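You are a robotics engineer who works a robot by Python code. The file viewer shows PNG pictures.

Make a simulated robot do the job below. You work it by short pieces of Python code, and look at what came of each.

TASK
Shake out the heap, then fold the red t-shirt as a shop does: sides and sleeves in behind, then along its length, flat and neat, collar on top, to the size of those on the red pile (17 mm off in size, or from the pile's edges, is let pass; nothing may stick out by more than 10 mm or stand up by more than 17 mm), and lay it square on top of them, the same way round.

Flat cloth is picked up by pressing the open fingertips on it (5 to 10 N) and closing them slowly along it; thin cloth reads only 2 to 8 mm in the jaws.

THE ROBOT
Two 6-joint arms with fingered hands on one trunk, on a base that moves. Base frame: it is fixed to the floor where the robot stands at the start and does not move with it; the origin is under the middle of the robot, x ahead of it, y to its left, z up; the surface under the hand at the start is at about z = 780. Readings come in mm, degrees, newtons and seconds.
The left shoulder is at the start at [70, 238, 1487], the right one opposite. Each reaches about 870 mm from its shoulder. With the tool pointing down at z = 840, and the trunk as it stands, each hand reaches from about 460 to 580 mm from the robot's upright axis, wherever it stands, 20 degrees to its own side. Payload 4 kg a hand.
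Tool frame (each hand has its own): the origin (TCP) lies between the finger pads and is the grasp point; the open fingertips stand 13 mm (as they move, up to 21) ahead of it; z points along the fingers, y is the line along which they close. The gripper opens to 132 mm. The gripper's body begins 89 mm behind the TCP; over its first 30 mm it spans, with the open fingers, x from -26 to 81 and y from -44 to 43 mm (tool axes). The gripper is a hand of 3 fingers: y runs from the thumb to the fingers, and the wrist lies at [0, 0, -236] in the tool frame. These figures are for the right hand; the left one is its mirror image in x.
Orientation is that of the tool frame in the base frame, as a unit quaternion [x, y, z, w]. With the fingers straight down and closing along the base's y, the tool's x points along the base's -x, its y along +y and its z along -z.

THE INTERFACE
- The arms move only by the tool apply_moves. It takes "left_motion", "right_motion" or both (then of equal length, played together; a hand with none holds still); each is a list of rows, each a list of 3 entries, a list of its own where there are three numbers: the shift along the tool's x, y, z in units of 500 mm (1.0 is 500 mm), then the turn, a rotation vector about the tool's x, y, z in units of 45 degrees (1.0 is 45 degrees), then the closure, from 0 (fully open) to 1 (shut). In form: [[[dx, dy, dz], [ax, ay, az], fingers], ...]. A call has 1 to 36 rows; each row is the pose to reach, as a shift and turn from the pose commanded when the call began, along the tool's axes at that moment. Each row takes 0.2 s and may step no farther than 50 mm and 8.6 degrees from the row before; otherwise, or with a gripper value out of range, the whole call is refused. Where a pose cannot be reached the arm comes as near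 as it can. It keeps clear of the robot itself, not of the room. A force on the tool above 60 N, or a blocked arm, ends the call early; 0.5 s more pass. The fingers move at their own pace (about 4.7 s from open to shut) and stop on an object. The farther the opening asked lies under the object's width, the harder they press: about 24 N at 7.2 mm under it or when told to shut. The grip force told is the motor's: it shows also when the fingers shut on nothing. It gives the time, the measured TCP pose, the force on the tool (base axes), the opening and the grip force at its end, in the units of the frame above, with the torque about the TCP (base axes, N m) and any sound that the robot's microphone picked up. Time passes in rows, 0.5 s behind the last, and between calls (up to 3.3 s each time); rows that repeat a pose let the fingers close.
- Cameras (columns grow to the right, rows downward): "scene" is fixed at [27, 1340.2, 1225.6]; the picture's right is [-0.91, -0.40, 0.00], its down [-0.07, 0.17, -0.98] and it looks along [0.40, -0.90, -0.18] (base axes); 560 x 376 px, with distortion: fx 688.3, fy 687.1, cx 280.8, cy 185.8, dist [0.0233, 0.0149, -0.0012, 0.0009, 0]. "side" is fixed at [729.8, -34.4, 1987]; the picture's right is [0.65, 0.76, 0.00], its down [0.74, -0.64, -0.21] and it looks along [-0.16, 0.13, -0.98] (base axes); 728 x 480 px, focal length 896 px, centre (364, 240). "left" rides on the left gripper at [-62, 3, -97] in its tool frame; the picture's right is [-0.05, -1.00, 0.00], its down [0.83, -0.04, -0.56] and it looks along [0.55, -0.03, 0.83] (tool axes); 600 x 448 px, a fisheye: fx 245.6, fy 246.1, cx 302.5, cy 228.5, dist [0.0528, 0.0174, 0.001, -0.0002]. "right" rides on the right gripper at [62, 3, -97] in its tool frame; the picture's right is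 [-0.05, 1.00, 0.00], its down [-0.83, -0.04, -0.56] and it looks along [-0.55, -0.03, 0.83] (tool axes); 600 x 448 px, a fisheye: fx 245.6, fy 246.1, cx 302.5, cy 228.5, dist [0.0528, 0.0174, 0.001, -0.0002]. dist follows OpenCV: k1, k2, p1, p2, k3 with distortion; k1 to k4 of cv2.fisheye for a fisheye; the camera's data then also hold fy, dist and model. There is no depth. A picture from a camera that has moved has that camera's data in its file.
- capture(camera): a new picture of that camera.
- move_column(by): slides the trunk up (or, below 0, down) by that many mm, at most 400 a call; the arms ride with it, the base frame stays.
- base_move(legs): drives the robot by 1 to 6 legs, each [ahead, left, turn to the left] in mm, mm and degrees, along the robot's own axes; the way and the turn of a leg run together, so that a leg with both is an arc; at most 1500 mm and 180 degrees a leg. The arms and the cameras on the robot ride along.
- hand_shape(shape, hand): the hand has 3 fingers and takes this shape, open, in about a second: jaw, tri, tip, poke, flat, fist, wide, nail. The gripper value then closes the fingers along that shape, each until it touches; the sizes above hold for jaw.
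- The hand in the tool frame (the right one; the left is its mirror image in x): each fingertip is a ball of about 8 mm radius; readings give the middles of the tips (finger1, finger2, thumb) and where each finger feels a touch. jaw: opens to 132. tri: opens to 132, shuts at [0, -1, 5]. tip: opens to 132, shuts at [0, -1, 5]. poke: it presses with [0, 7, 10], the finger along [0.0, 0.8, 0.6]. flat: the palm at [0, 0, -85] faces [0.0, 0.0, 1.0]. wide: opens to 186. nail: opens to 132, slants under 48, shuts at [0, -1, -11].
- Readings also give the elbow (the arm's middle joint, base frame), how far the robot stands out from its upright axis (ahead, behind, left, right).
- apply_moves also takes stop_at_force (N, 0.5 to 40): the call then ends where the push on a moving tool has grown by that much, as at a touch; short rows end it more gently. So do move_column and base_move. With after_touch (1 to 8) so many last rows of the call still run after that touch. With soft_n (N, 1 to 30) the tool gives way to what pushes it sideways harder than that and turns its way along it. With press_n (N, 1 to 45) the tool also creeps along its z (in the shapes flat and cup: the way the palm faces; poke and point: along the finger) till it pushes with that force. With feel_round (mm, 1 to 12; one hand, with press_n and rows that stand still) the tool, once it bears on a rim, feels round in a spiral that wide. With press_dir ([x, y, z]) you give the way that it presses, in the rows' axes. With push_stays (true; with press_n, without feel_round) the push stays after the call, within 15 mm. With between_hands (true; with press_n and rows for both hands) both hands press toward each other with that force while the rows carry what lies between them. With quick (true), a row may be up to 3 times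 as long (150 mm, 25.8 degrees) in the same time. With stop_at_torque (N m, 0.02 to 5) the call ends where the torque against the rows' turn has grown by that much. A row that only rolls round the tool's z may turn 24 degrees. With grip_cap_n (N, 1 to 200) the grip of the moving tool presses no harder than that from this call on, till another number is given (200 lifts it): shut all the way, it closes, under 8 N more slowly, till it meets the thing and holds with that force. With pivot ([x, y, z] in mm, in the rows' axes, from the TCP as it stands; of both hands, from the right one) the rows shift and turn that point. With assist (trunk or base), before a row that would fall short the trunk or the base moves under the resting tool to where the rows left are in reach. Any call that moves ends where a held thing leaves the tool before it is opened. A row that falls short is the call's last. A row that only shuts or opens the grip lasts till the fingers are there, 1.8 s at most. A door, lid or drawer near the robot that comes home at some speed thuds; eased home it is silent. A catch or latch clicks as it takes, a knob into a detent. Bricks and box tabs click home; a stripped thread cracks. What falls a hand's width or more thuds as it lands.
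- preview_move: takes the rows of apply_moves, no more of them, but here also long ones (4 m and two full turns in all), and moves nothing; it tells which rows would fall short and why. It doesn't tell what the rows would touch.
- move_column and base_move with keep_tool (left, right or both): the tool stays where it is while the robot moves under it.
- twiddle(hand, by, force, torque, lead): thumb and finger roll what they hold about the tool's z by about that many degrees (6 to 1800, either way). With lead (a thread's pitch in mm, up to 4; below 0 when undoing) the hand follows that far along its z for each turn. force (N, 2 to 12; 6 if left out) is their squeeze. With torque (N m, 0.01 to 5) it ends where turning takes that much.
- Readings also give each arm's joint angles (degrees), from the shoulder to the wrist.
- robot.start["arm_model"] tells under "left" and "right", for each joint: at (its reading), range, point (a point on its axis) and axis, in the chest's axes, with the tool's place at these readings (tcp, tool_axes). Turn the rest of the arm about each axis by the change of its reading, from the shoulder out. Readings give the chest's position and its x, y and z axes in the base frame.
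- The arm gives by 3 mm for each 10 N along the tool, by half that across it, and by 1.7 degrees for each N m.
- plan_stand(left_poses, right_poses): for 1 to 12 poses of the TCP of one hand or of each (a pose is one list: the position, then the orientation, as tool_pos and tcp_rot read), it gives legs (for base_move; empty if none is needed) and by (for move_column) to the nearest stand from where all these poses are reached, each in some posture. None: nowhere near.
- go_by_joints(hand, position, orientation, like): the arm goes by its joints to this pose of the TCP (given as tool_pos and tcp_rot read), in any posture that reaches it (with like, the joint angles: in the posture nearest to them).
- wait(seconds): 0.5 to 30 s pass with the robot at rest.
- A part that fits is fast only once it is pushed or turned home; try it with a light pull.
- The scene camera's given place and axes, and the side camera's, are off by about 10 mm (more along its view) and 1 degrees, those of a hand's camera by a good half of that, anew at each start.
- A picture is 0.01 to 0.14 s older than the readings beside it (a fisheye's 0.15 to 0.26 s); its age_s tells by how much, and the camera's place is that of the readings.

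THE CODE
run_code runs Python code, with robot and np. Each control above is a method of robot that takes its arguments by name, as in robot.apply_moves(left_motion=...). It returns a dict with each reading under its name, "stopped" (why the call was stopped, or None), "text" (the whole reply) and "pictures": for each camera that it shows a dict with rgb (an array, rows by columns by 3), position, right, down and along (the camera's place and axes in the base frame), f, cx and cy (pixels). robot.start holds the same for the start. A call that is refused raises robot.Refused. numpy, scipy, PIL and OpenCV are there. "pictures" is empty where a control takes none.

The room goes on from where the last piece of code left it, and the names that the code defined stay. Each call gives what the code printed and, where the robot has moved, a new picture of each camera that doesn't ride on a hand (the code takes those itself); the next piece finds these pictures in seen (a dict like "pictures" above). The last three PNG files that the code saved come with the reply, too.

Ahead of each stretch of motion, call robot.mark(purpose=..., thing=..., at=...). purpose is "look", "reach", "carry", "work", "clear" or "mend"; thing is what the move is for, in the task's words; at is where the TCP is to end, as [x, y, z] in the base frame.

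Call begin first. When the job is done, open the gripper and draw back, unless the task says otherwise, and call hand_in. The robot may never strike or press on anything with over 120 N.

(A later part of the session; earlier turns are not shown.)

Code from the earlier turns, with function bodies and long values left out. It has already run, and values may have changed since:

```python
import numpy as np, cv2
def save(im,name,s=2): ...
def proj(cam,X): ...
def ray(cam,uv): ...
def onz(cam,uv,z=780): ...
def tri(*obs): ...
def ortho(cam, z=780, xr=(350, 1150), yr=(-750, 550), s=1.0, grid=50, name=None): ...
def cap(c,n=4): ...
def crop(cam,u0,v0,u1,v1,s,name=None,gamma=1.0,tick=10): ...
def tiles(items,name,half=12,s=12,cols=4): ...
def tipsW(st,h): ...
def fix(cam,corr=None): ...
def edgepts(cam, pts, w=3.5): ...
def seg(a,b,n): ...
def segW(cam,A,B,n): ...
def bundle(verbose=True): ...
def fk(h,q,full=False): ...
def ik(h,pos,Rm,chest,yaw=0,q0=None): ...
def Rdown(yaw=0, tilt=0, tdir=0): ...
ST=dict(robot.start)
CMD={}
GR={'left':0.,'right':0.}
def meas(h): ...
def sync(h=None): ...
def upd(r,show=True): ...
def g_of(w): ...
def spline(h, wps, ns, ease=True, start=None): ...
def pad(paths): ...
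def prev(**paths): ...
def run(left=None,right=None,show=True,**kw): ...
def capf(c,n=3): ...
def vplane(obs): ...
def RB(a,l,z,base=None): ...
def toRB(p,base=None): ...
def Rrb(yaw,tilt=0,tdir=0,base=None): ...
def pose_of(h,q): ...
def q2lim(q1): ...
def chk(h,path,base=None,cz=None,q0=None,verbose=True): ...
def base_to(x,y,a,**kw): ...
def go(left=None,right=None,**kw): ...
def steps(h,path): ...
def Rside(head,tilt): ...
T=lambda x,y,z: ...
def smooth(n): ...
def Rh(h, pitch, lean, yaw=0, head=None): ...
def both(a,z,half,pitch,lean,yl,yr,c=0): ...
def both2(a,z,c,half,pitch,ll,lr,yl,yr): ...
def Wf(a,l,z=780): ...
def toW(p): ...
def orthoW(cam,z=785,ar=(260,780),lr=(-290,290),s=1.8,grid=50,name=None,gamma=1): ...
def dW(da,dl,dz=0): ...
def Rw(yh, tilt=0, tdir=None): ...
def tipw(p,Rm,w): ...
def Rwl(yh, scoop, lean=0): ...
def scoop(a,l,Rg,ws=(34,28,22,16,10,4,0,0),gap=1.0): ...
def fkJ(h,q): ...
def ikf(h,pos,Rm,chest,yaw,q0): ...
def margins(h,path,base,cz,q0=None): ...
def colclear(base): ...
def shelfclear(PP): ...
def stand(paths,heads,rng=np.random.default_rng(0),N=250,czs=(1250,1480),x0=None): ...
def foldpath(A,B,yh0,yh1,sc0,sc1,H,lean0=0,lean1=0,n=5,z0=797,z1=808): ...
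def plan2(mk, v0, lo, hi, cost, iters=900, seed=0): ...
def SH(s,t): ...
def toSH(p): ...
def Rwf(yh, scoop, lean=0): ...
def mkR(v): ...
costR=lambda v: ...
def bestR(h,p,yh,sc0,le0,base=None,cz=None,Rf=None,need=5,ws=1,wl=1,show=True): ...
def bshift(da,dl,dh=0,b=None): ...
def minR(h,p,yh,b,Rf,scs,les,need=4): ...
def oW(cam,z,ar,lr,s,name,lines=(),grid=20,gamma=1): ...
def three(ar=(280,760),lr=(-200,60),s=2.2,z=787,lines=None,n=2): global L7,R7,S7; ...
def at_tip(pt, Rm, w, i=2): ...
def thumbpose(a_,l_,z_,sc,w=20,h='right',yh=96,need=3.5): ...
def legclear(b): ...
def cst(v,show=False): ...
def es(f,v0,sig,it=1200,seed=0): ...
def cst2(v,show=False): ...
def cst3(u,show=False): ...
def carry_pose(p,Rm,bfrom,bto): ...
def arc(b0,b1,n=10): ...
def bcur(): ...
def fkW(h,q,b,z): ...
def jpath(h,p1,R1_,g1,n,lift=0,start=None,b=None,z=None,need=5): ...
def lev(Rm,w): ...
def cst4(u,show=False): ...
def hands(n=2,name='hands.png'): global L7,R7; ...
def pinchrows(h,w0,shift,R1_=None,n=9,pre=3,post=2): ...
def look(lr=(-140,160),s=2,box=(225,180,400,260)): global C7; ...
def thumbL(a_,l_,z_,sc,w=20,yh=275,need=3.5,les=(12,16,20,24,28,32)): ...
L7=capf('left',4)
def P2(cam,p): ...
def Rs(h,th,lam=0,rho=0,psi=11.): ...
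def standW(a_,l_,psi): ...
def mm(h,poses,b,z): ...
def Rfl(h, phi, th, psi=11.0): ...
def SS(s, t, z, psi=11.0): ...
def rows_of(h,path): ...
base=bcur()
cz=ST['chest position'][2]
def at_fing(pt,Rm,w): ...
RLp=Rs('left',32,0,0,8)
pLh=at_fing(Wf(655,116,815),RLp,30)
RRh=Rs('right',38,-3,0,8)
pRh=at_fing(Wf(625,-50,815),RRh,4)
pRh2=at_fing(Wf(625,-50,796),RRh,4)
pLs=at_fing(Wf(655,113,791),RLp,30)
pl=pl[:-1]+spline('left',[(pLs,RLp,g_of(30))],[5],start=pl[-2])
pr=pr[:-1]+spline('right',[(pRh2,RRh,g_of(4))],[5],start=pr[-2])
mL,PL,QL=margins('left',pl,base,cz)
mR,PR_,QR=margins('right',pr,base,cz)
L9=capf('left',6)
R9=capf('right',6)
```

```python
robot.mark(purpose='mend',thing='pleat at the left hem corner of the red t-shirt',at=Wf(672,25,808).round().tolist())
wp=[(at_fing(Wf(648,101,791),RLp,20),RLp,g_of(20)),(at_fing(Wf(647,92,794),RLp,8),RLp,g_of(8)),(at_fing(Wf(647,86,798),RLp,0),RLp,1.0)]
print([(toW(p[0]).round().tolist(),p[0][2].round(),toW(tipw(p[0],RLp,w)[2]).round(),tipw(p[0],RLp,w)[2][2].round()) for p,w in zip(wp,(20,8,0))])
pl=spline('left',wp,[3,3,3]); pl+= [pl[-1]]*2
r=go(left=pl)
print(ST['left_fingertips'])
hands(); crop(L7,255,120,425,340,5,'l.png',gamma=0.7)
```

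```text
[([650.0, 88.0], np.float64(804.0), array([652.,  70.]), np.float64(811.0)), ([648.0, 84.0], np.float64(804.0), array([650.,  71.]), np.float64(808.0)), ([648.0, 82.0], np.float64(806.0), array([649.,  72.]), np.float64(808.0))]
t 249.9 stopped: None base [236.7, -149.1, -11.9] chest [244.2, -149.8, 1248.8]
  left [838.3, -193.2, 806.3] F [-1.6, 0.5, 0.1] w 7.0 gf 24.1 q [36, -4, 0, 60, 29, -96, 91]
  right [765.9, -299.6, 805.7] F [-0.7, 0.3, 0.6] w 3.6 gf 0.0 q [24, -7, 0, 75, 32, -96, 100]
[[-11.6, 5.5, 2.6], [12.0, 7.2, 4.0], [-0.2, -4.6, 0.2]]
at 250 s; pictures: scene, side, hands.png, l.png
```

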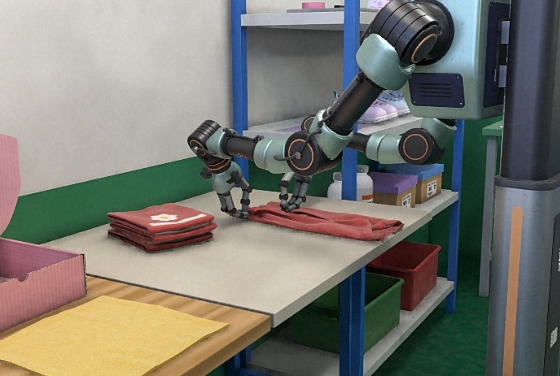

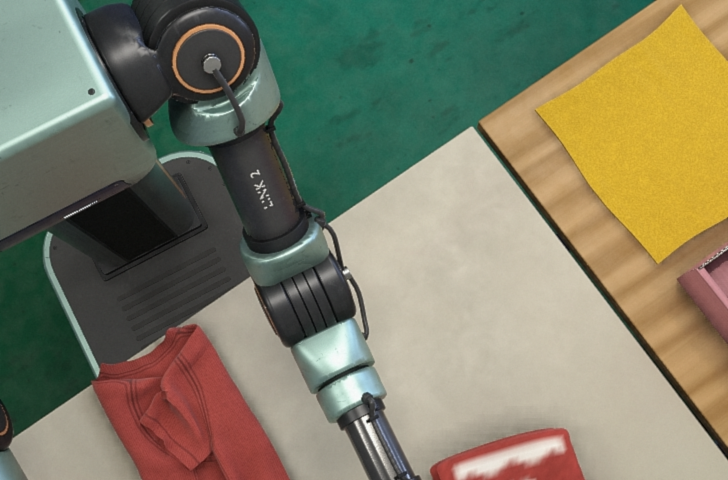

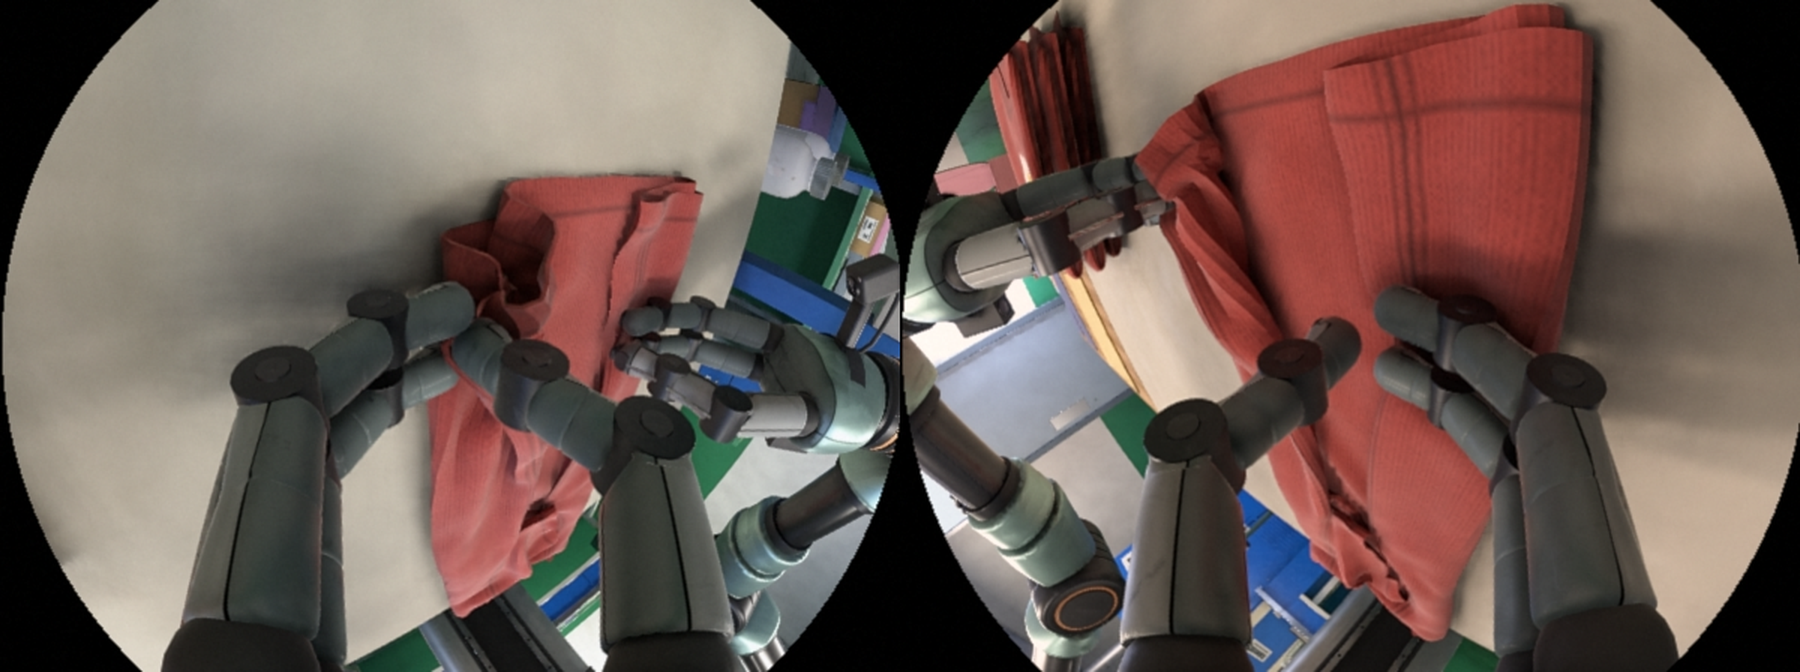

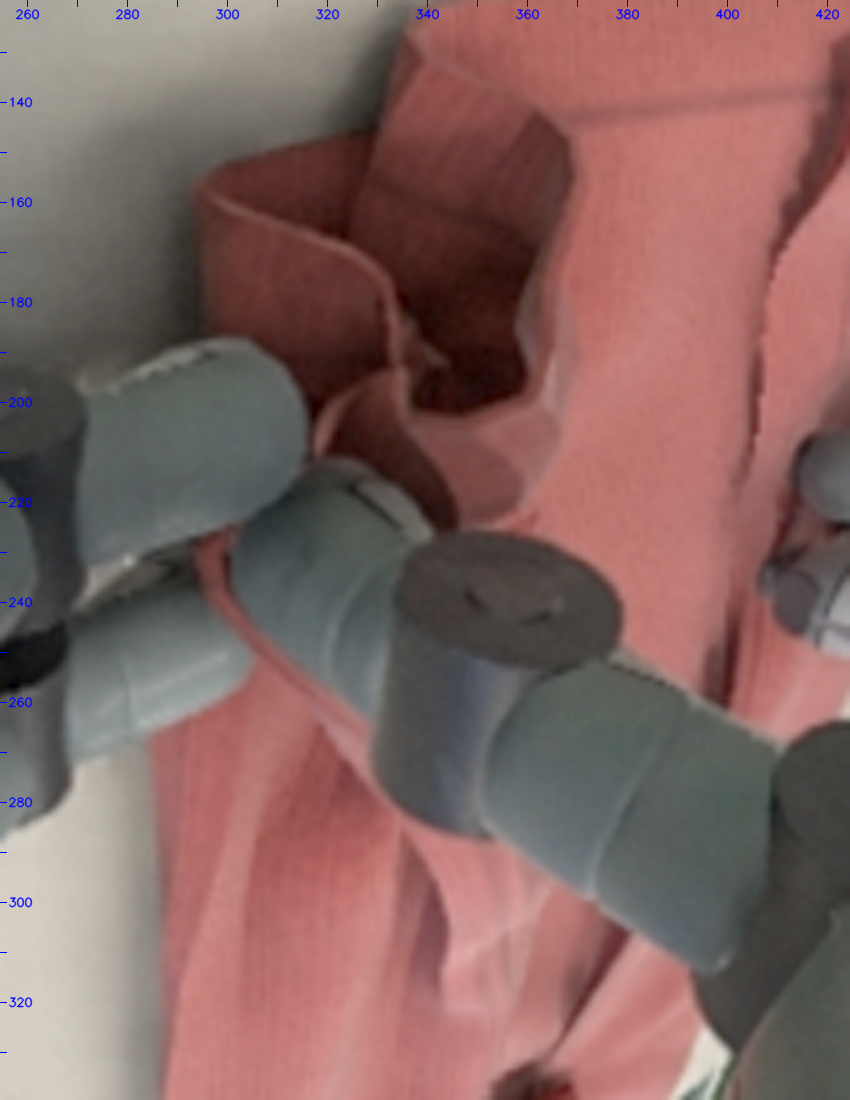

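```python
RLq=Rs('left',28,0,0,8)
pl=spline('left',[(Wf(653,72,826),RLp,1),(Wf(666,45,828),RLq,1),(Wf(674,24,814),RLq,1)],[3,3,3])
print(margins('left',pl,base,cz)[0].round())
r=go(left=pl)
look(lr=(-180,120),box=(215,175,400,245))
```

```text
[20. 19. 18. 18. 19. 18. 16. 14. 14.]
t 252.2 stopped: None base [236.7, -149.1, -11.9] chest [244.3, -150.0, 1248.8]
  left [839.3, -256.6, 814.4] F [-1.7, 0.5, 0.2] w 4.6 gf 23.7 q [41, -12, 0, 52, 19, -92, 95]
  right [765.9, -299.6, 805.7] F [-0.6, 0.4, 0.7] w 3.6 gf 0.0 q [24, -7, 0, 75, 32, -96, 100]
at 252 s; pictures: scene, side, o.png, hands.png, c.png
```

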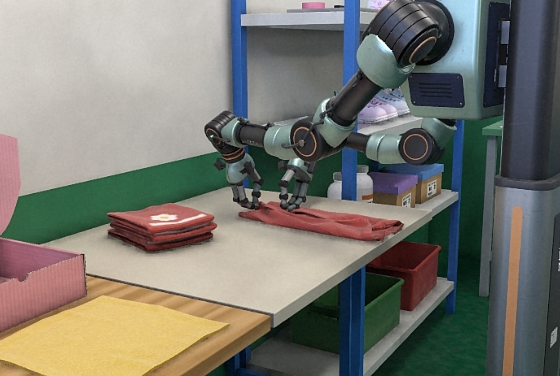

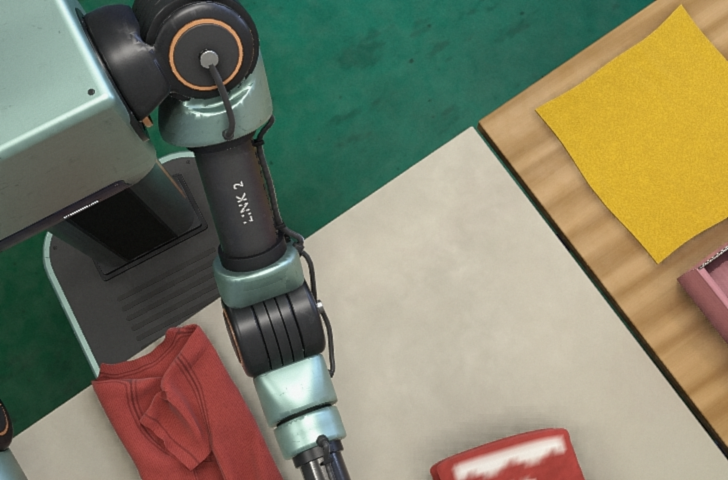

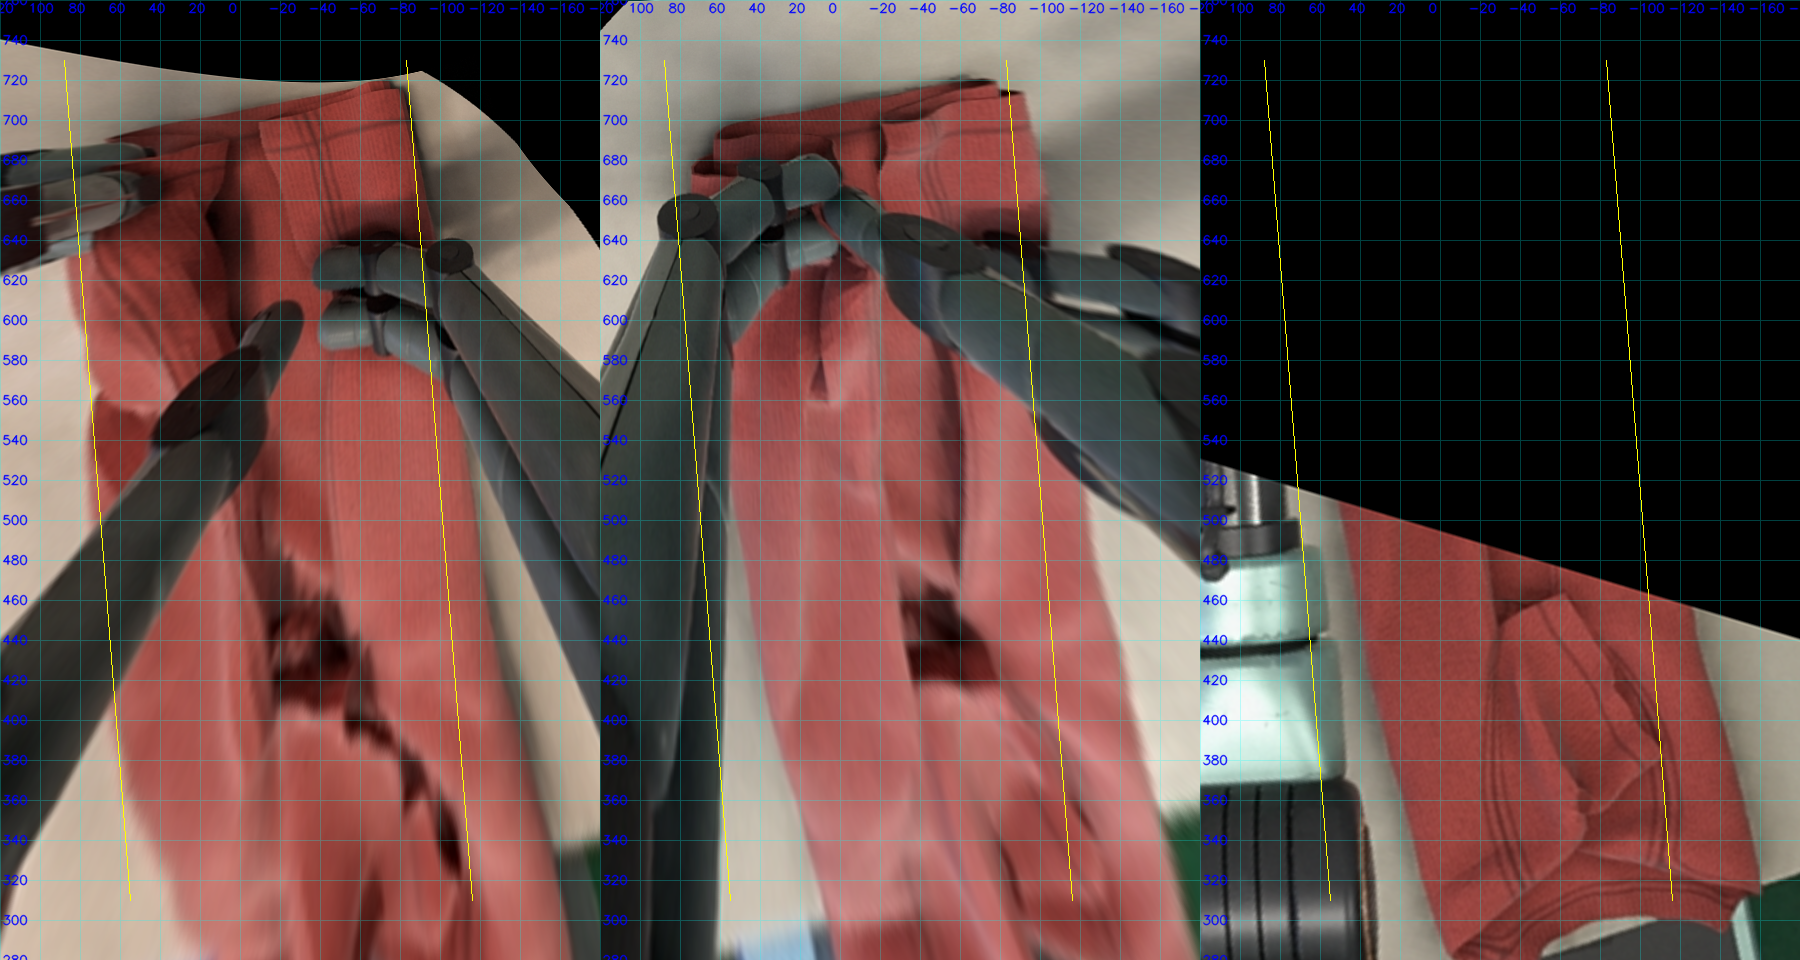

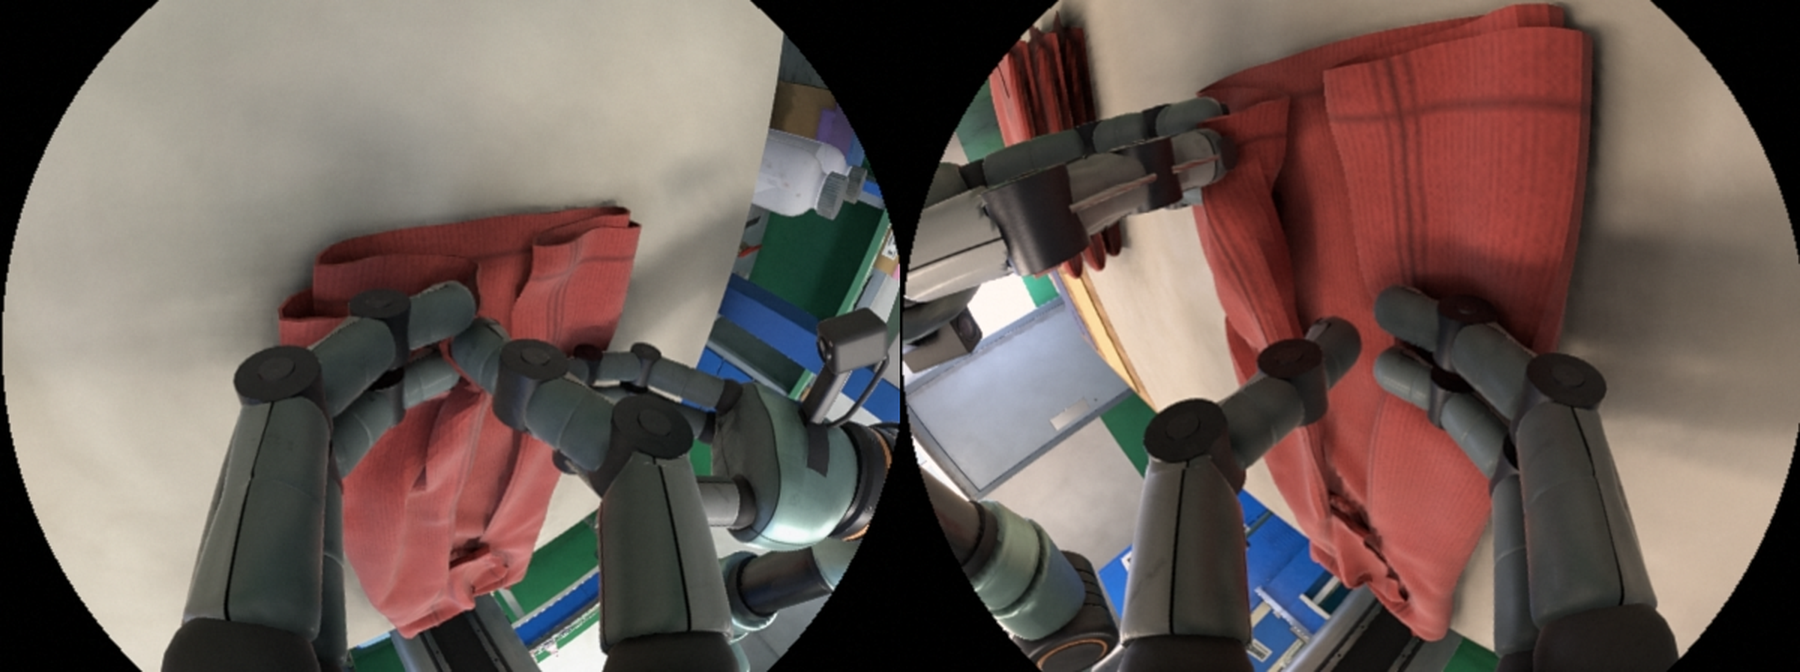

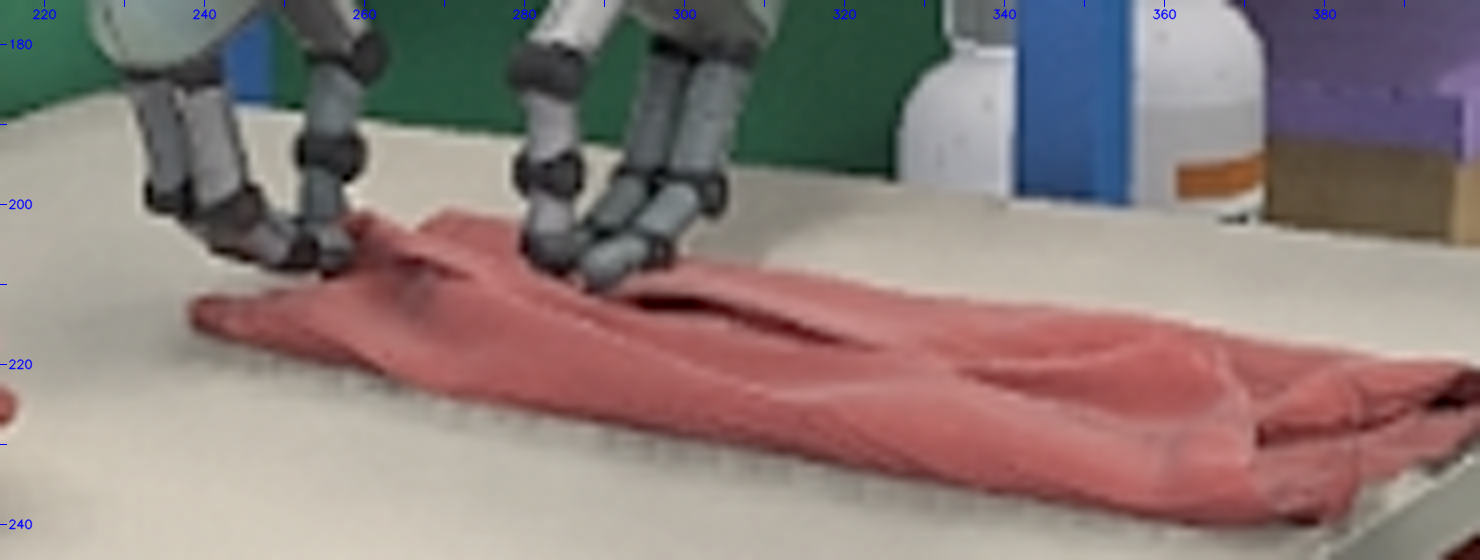

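```python
RLg=Rs('left',11,0,0,9); RRg=Rs('right',11,0,0,9)
pLh=at_fing(Wf(656,84,825),Rs('left',16,0,0,9),21); pRh=at_fing(Wf(692,-98,825),Rs('right',16,0,0,9),21)
pl=spline('left',[(Wf(675,20,812),RLq,g_of(14)),(Wf(678,6,813),RLq,g_of(16)),(Wf(676,14,840),RLq,g_of(18)),(pLh,Rs('left',16,0,0,9),g_of(21))],[3,3,3,5])
pr=[(*CMD['right'],GR['right'])]*6+spline('right',[(CMD['right'][0]+dW(6,-8,26),Rs('right',34,-2,0,9),g_of(12)),(pRh,Rs('right',16,0,0,9),g_of(21))],[3,5])
print(margins('left',pl,base,cz)[0].round(),margins('right',pr,base,cz)[0].round())
robot.mark(purpose='reach',thing='hem corners of the red t-shirt',at=Wf(658,64,796).round().tolist())
r=go(left=pl,right=pr)
look(lr=(-180,120),box=(215,175,400,245))
```

```text
[14. 14. 14. 13. 11. 10.  9.  9.  9.  8.  8.  8.  9.  9.] [15. 15. 15. 15. 15. 15. 14. 13. 13. 11. 10. 11. 14. 14.]
t 255.5 stopped: None base [236.7, -149.1, -11.9] chest [244.3, -150.1, 1248.8]
  left [841.9, -210.5, 834.6] F [-1.3, 0.2, 0.0] w 19.7 gf 0.1 q [39, -13, 0, 64, 6, -101, 96]
  right [810.2, -359.2, 834.0] F [-0.7, 0.3, 0.2] w 20.4 gf 0.0 q [37, -10, 0, 67, 8, -102, 101]
at 255 s; pictures: scene, side, o.png, hands.png, c.png
```

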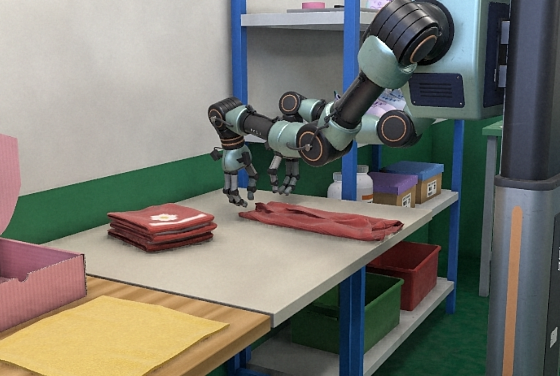

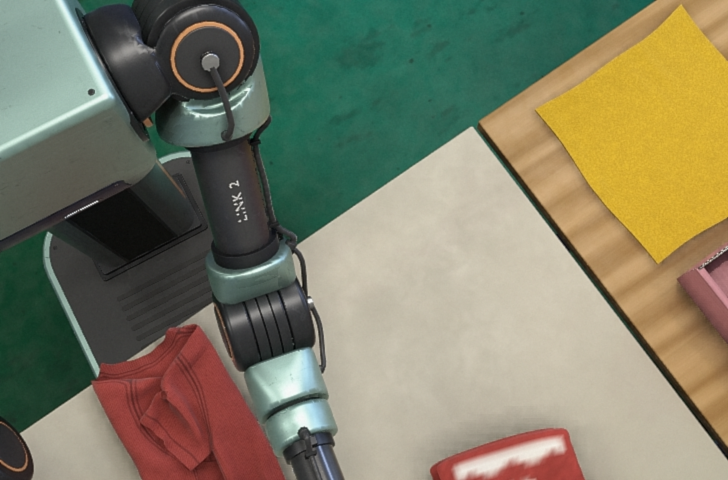

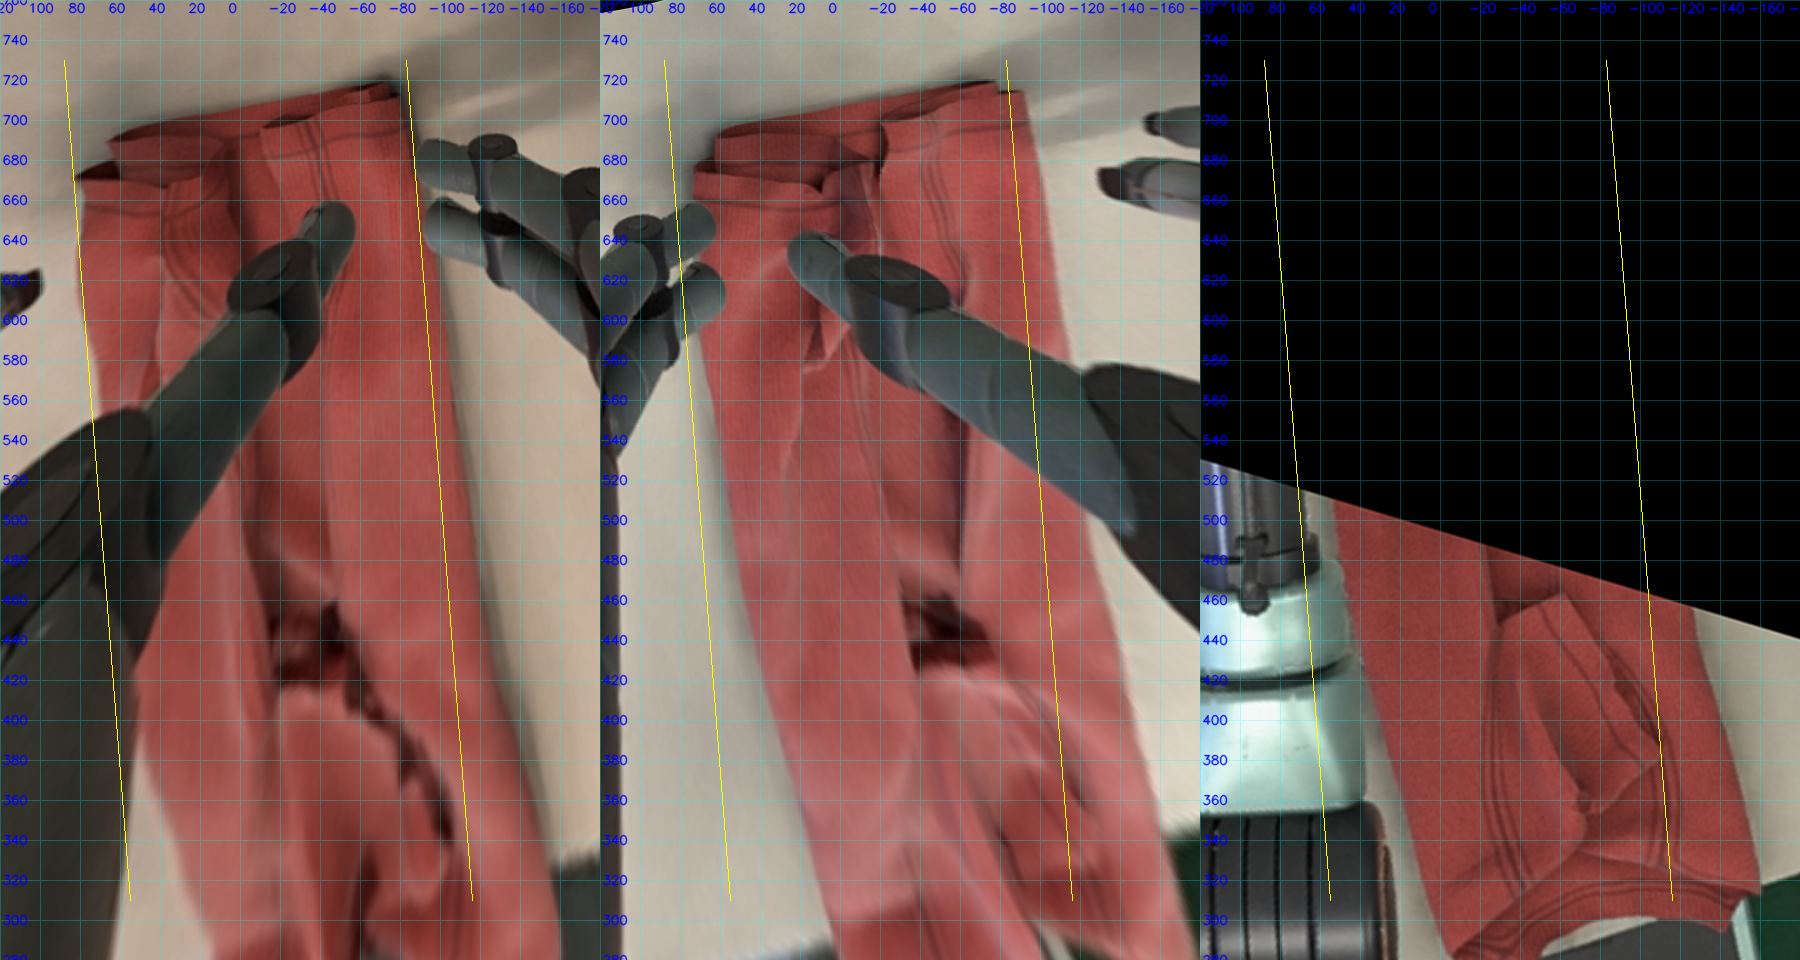

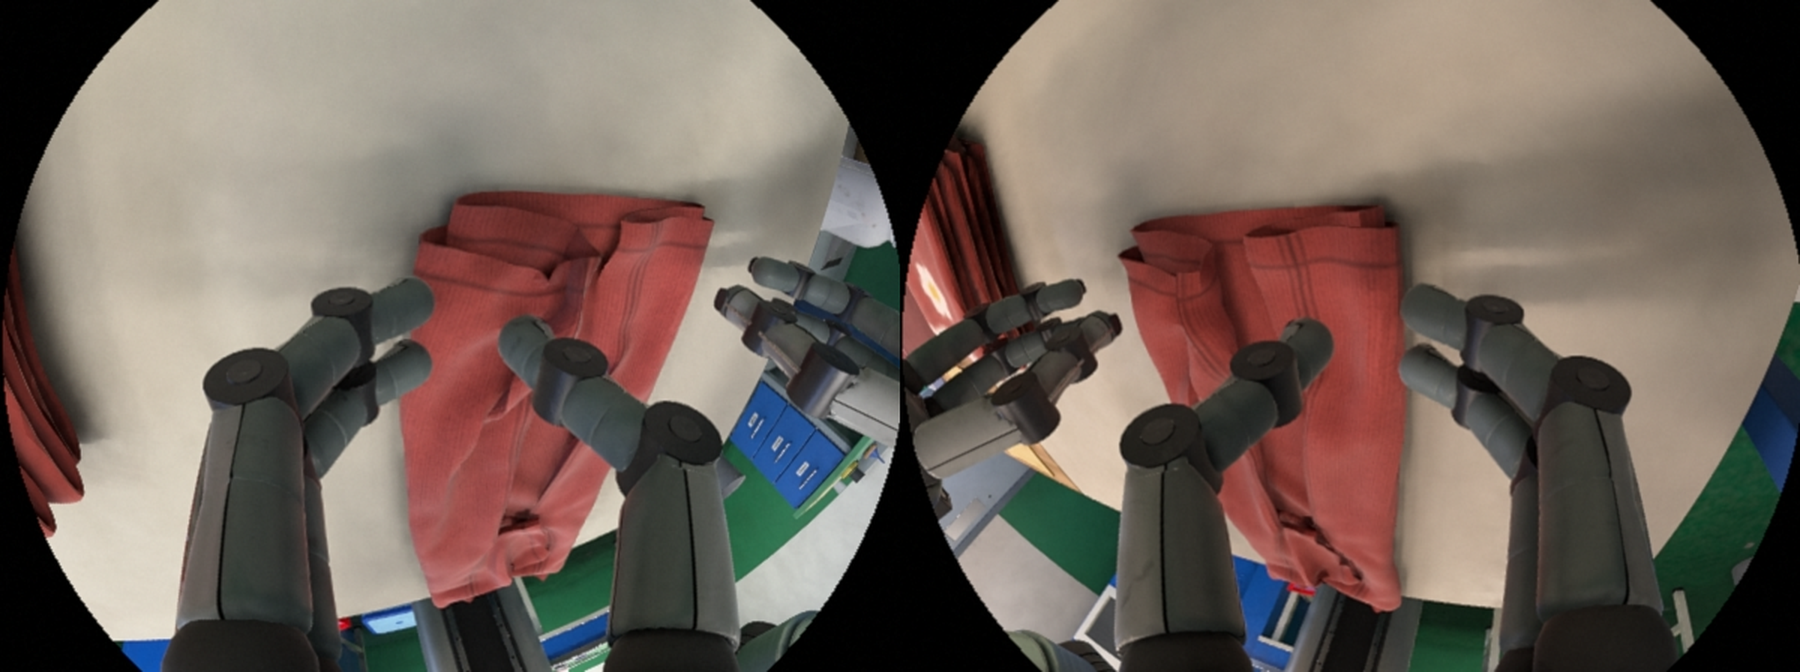

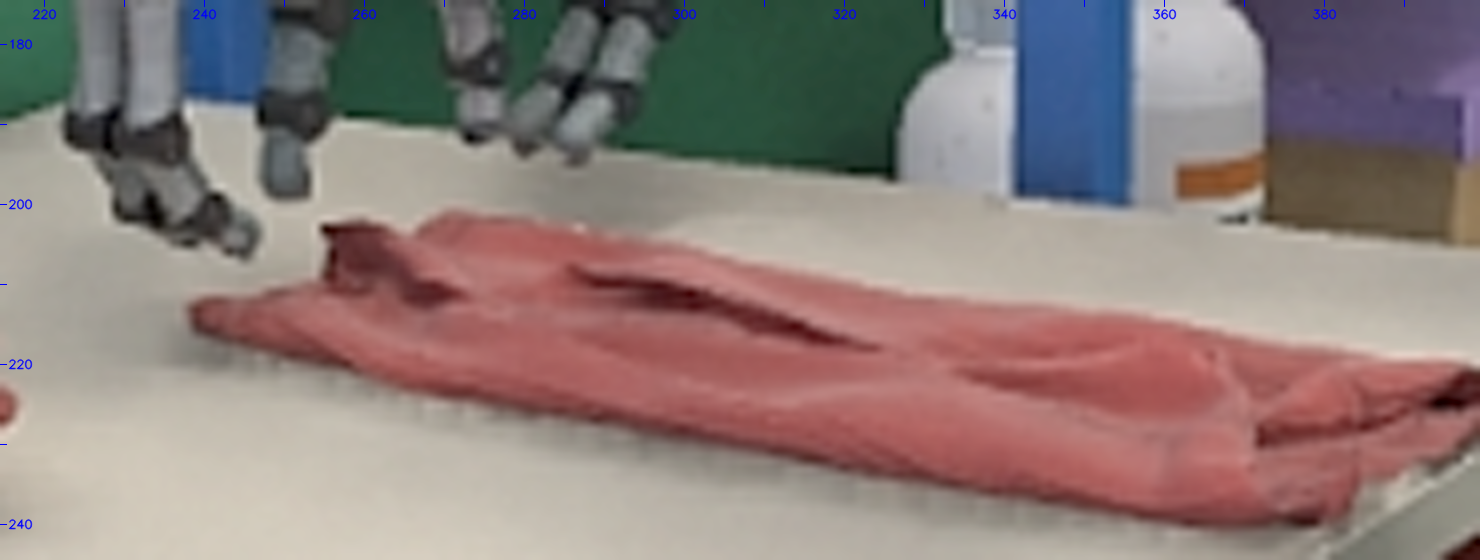

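```python
pRg=at_fing(Wf(693,-97,790.5),RRg,21); print(toW(tipw(pRg,RRg,21)[2]),tipw(pRg,RRg,21)[2][2])
Rq=Rs('left',28,0,0,9)
pl=spline('left',[(at_fing(Wf(644,44,810),Rq,8),Rq,g_of(8)),(at_fing(Wf(646,20,803),Rq,6),Rq,g_of(6)),(at_fing(Wf(648,-8,802),Rq,6),Rq,g_of(6)),(at_fing(Wf(646,0,830),Rq,8),Rq,g_of(8)),(pLh,Rs('left',16,0,0,9),g_of(21))],[5,2,3,3,5])
pr=spline('right',[(pRg,RRg,g_of(21))],[5])
print(margins('left',pl,base,cz)[0].round(),margins('right',pr,base,cz)[0].round())
robot.mark(purpose='mend',thing='ridge on the left flap of the red t-shirt',at=Wf(648,-16,810).round().tolist())
r=go(left=pl,right=pr)
look(lr=(-180,120),box=(215,175,400,245))
```

```text
[687.19157191 -60.32702833] 798.6342062894116
[ 9. 10. 10. 10. 10.  8.  3. -1. -5. -7. -7. -7. -7. -6. -3.  2.  7.  9.] [14. 13. 11. 10.  9.]
Traceback (most recent call last):
  File "code139", line 8, in <module>
    r=go(left=pl,right=pr)
  File "code24", line 5, in go
    if 'every row is in reach' not in tx: raise RuntimeError(tx)
                                          ^^^^^^^^^^^^^^^^^^^^^^
RuntimeError: left hand would fall short: row 8, 9, 10, 11, 12, 13, 14, 15 (row 8: the arm would meet the robot's body; short by 3.0 mm and 0.0 degrees; another posture of the arm reaches the last pose; with assist the robot looks for a place from which the rows are in reach)
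left fingertips at the last pose, as now bent (base frame): [[858.0, -198.0, 825.0], [835.0, -192.0, 825.0], [837.0, -229.0, 836.0]]
right fingertips at the last pose, as now bent (base frame): [[820.0, -377.0, 790.0], [797.0, -371.0, 790.0], [818.0, -338.0, 798.0]]
at 255 s; pictures: scene, side
```

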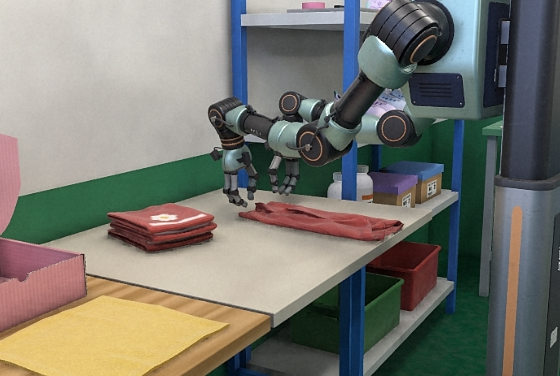

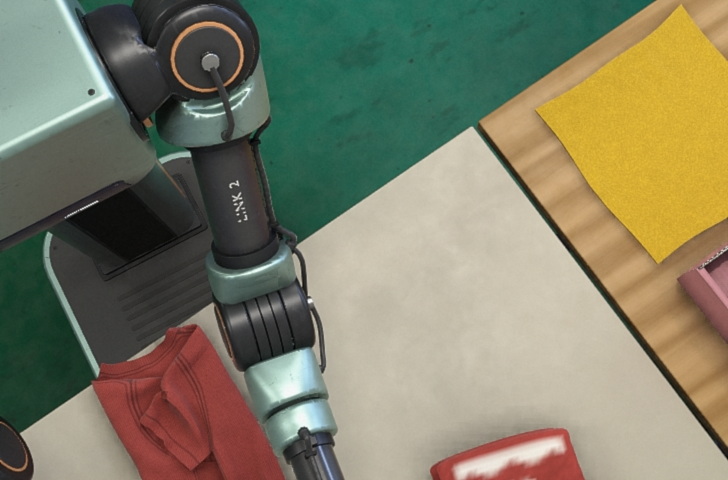

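```python
Rq=Rs('left',28,0,0,9); Rq2=Rs('left',36,-3,0,9)
pl=spline('left',[(at_fing(Wf(646,44,810),Rq,8),Rq,g_of(8)),(at_fing(Wf(648,20,804),Rs('left',32,-2,0,9),6),Rs('left',32,-2,0,9),g_of(6)),(at_fing(Wf(652,-8,803),Rq2,6),Rq2,g_of(6)),(at_fing(Wf(650,0,830),Rq2,8),Rq2,g_of(8)),(pLh,Rs('left',16,0,0,9),g_of(21))],[5,2,3,3,5])
print(margins('left',pl,base,cz)[0].round())
r=go(left=pl,right=pr)
look(lr=(-180,120),box=(215,175,400,245))
```

```text
[ 9. 10. 10. 11. 11. 11. 11.  9.  8.  8.  8.  8.  7.  4.  4.  6.  8.  9.]
t 259.3 stopped: None base [236.7, -149.1, -11.9] chest [244.5, -149.9, 1248.8]
  left [842.5, -210.5, 835.0] F [-1.4, 0.0, -0.1] w 20.9 gf 0.1 q [39, -13, 0, 64, 6, -101, 96]
  right [812.1, -357.9, 798.5] F [-0.4, 0.4, 0.2] w 20.4 gf 0.1 q [37, -12, 0, 61, 1, -96, 100]
at 259 s; pictures: scene, side, o.png, hands.png, c.png
```

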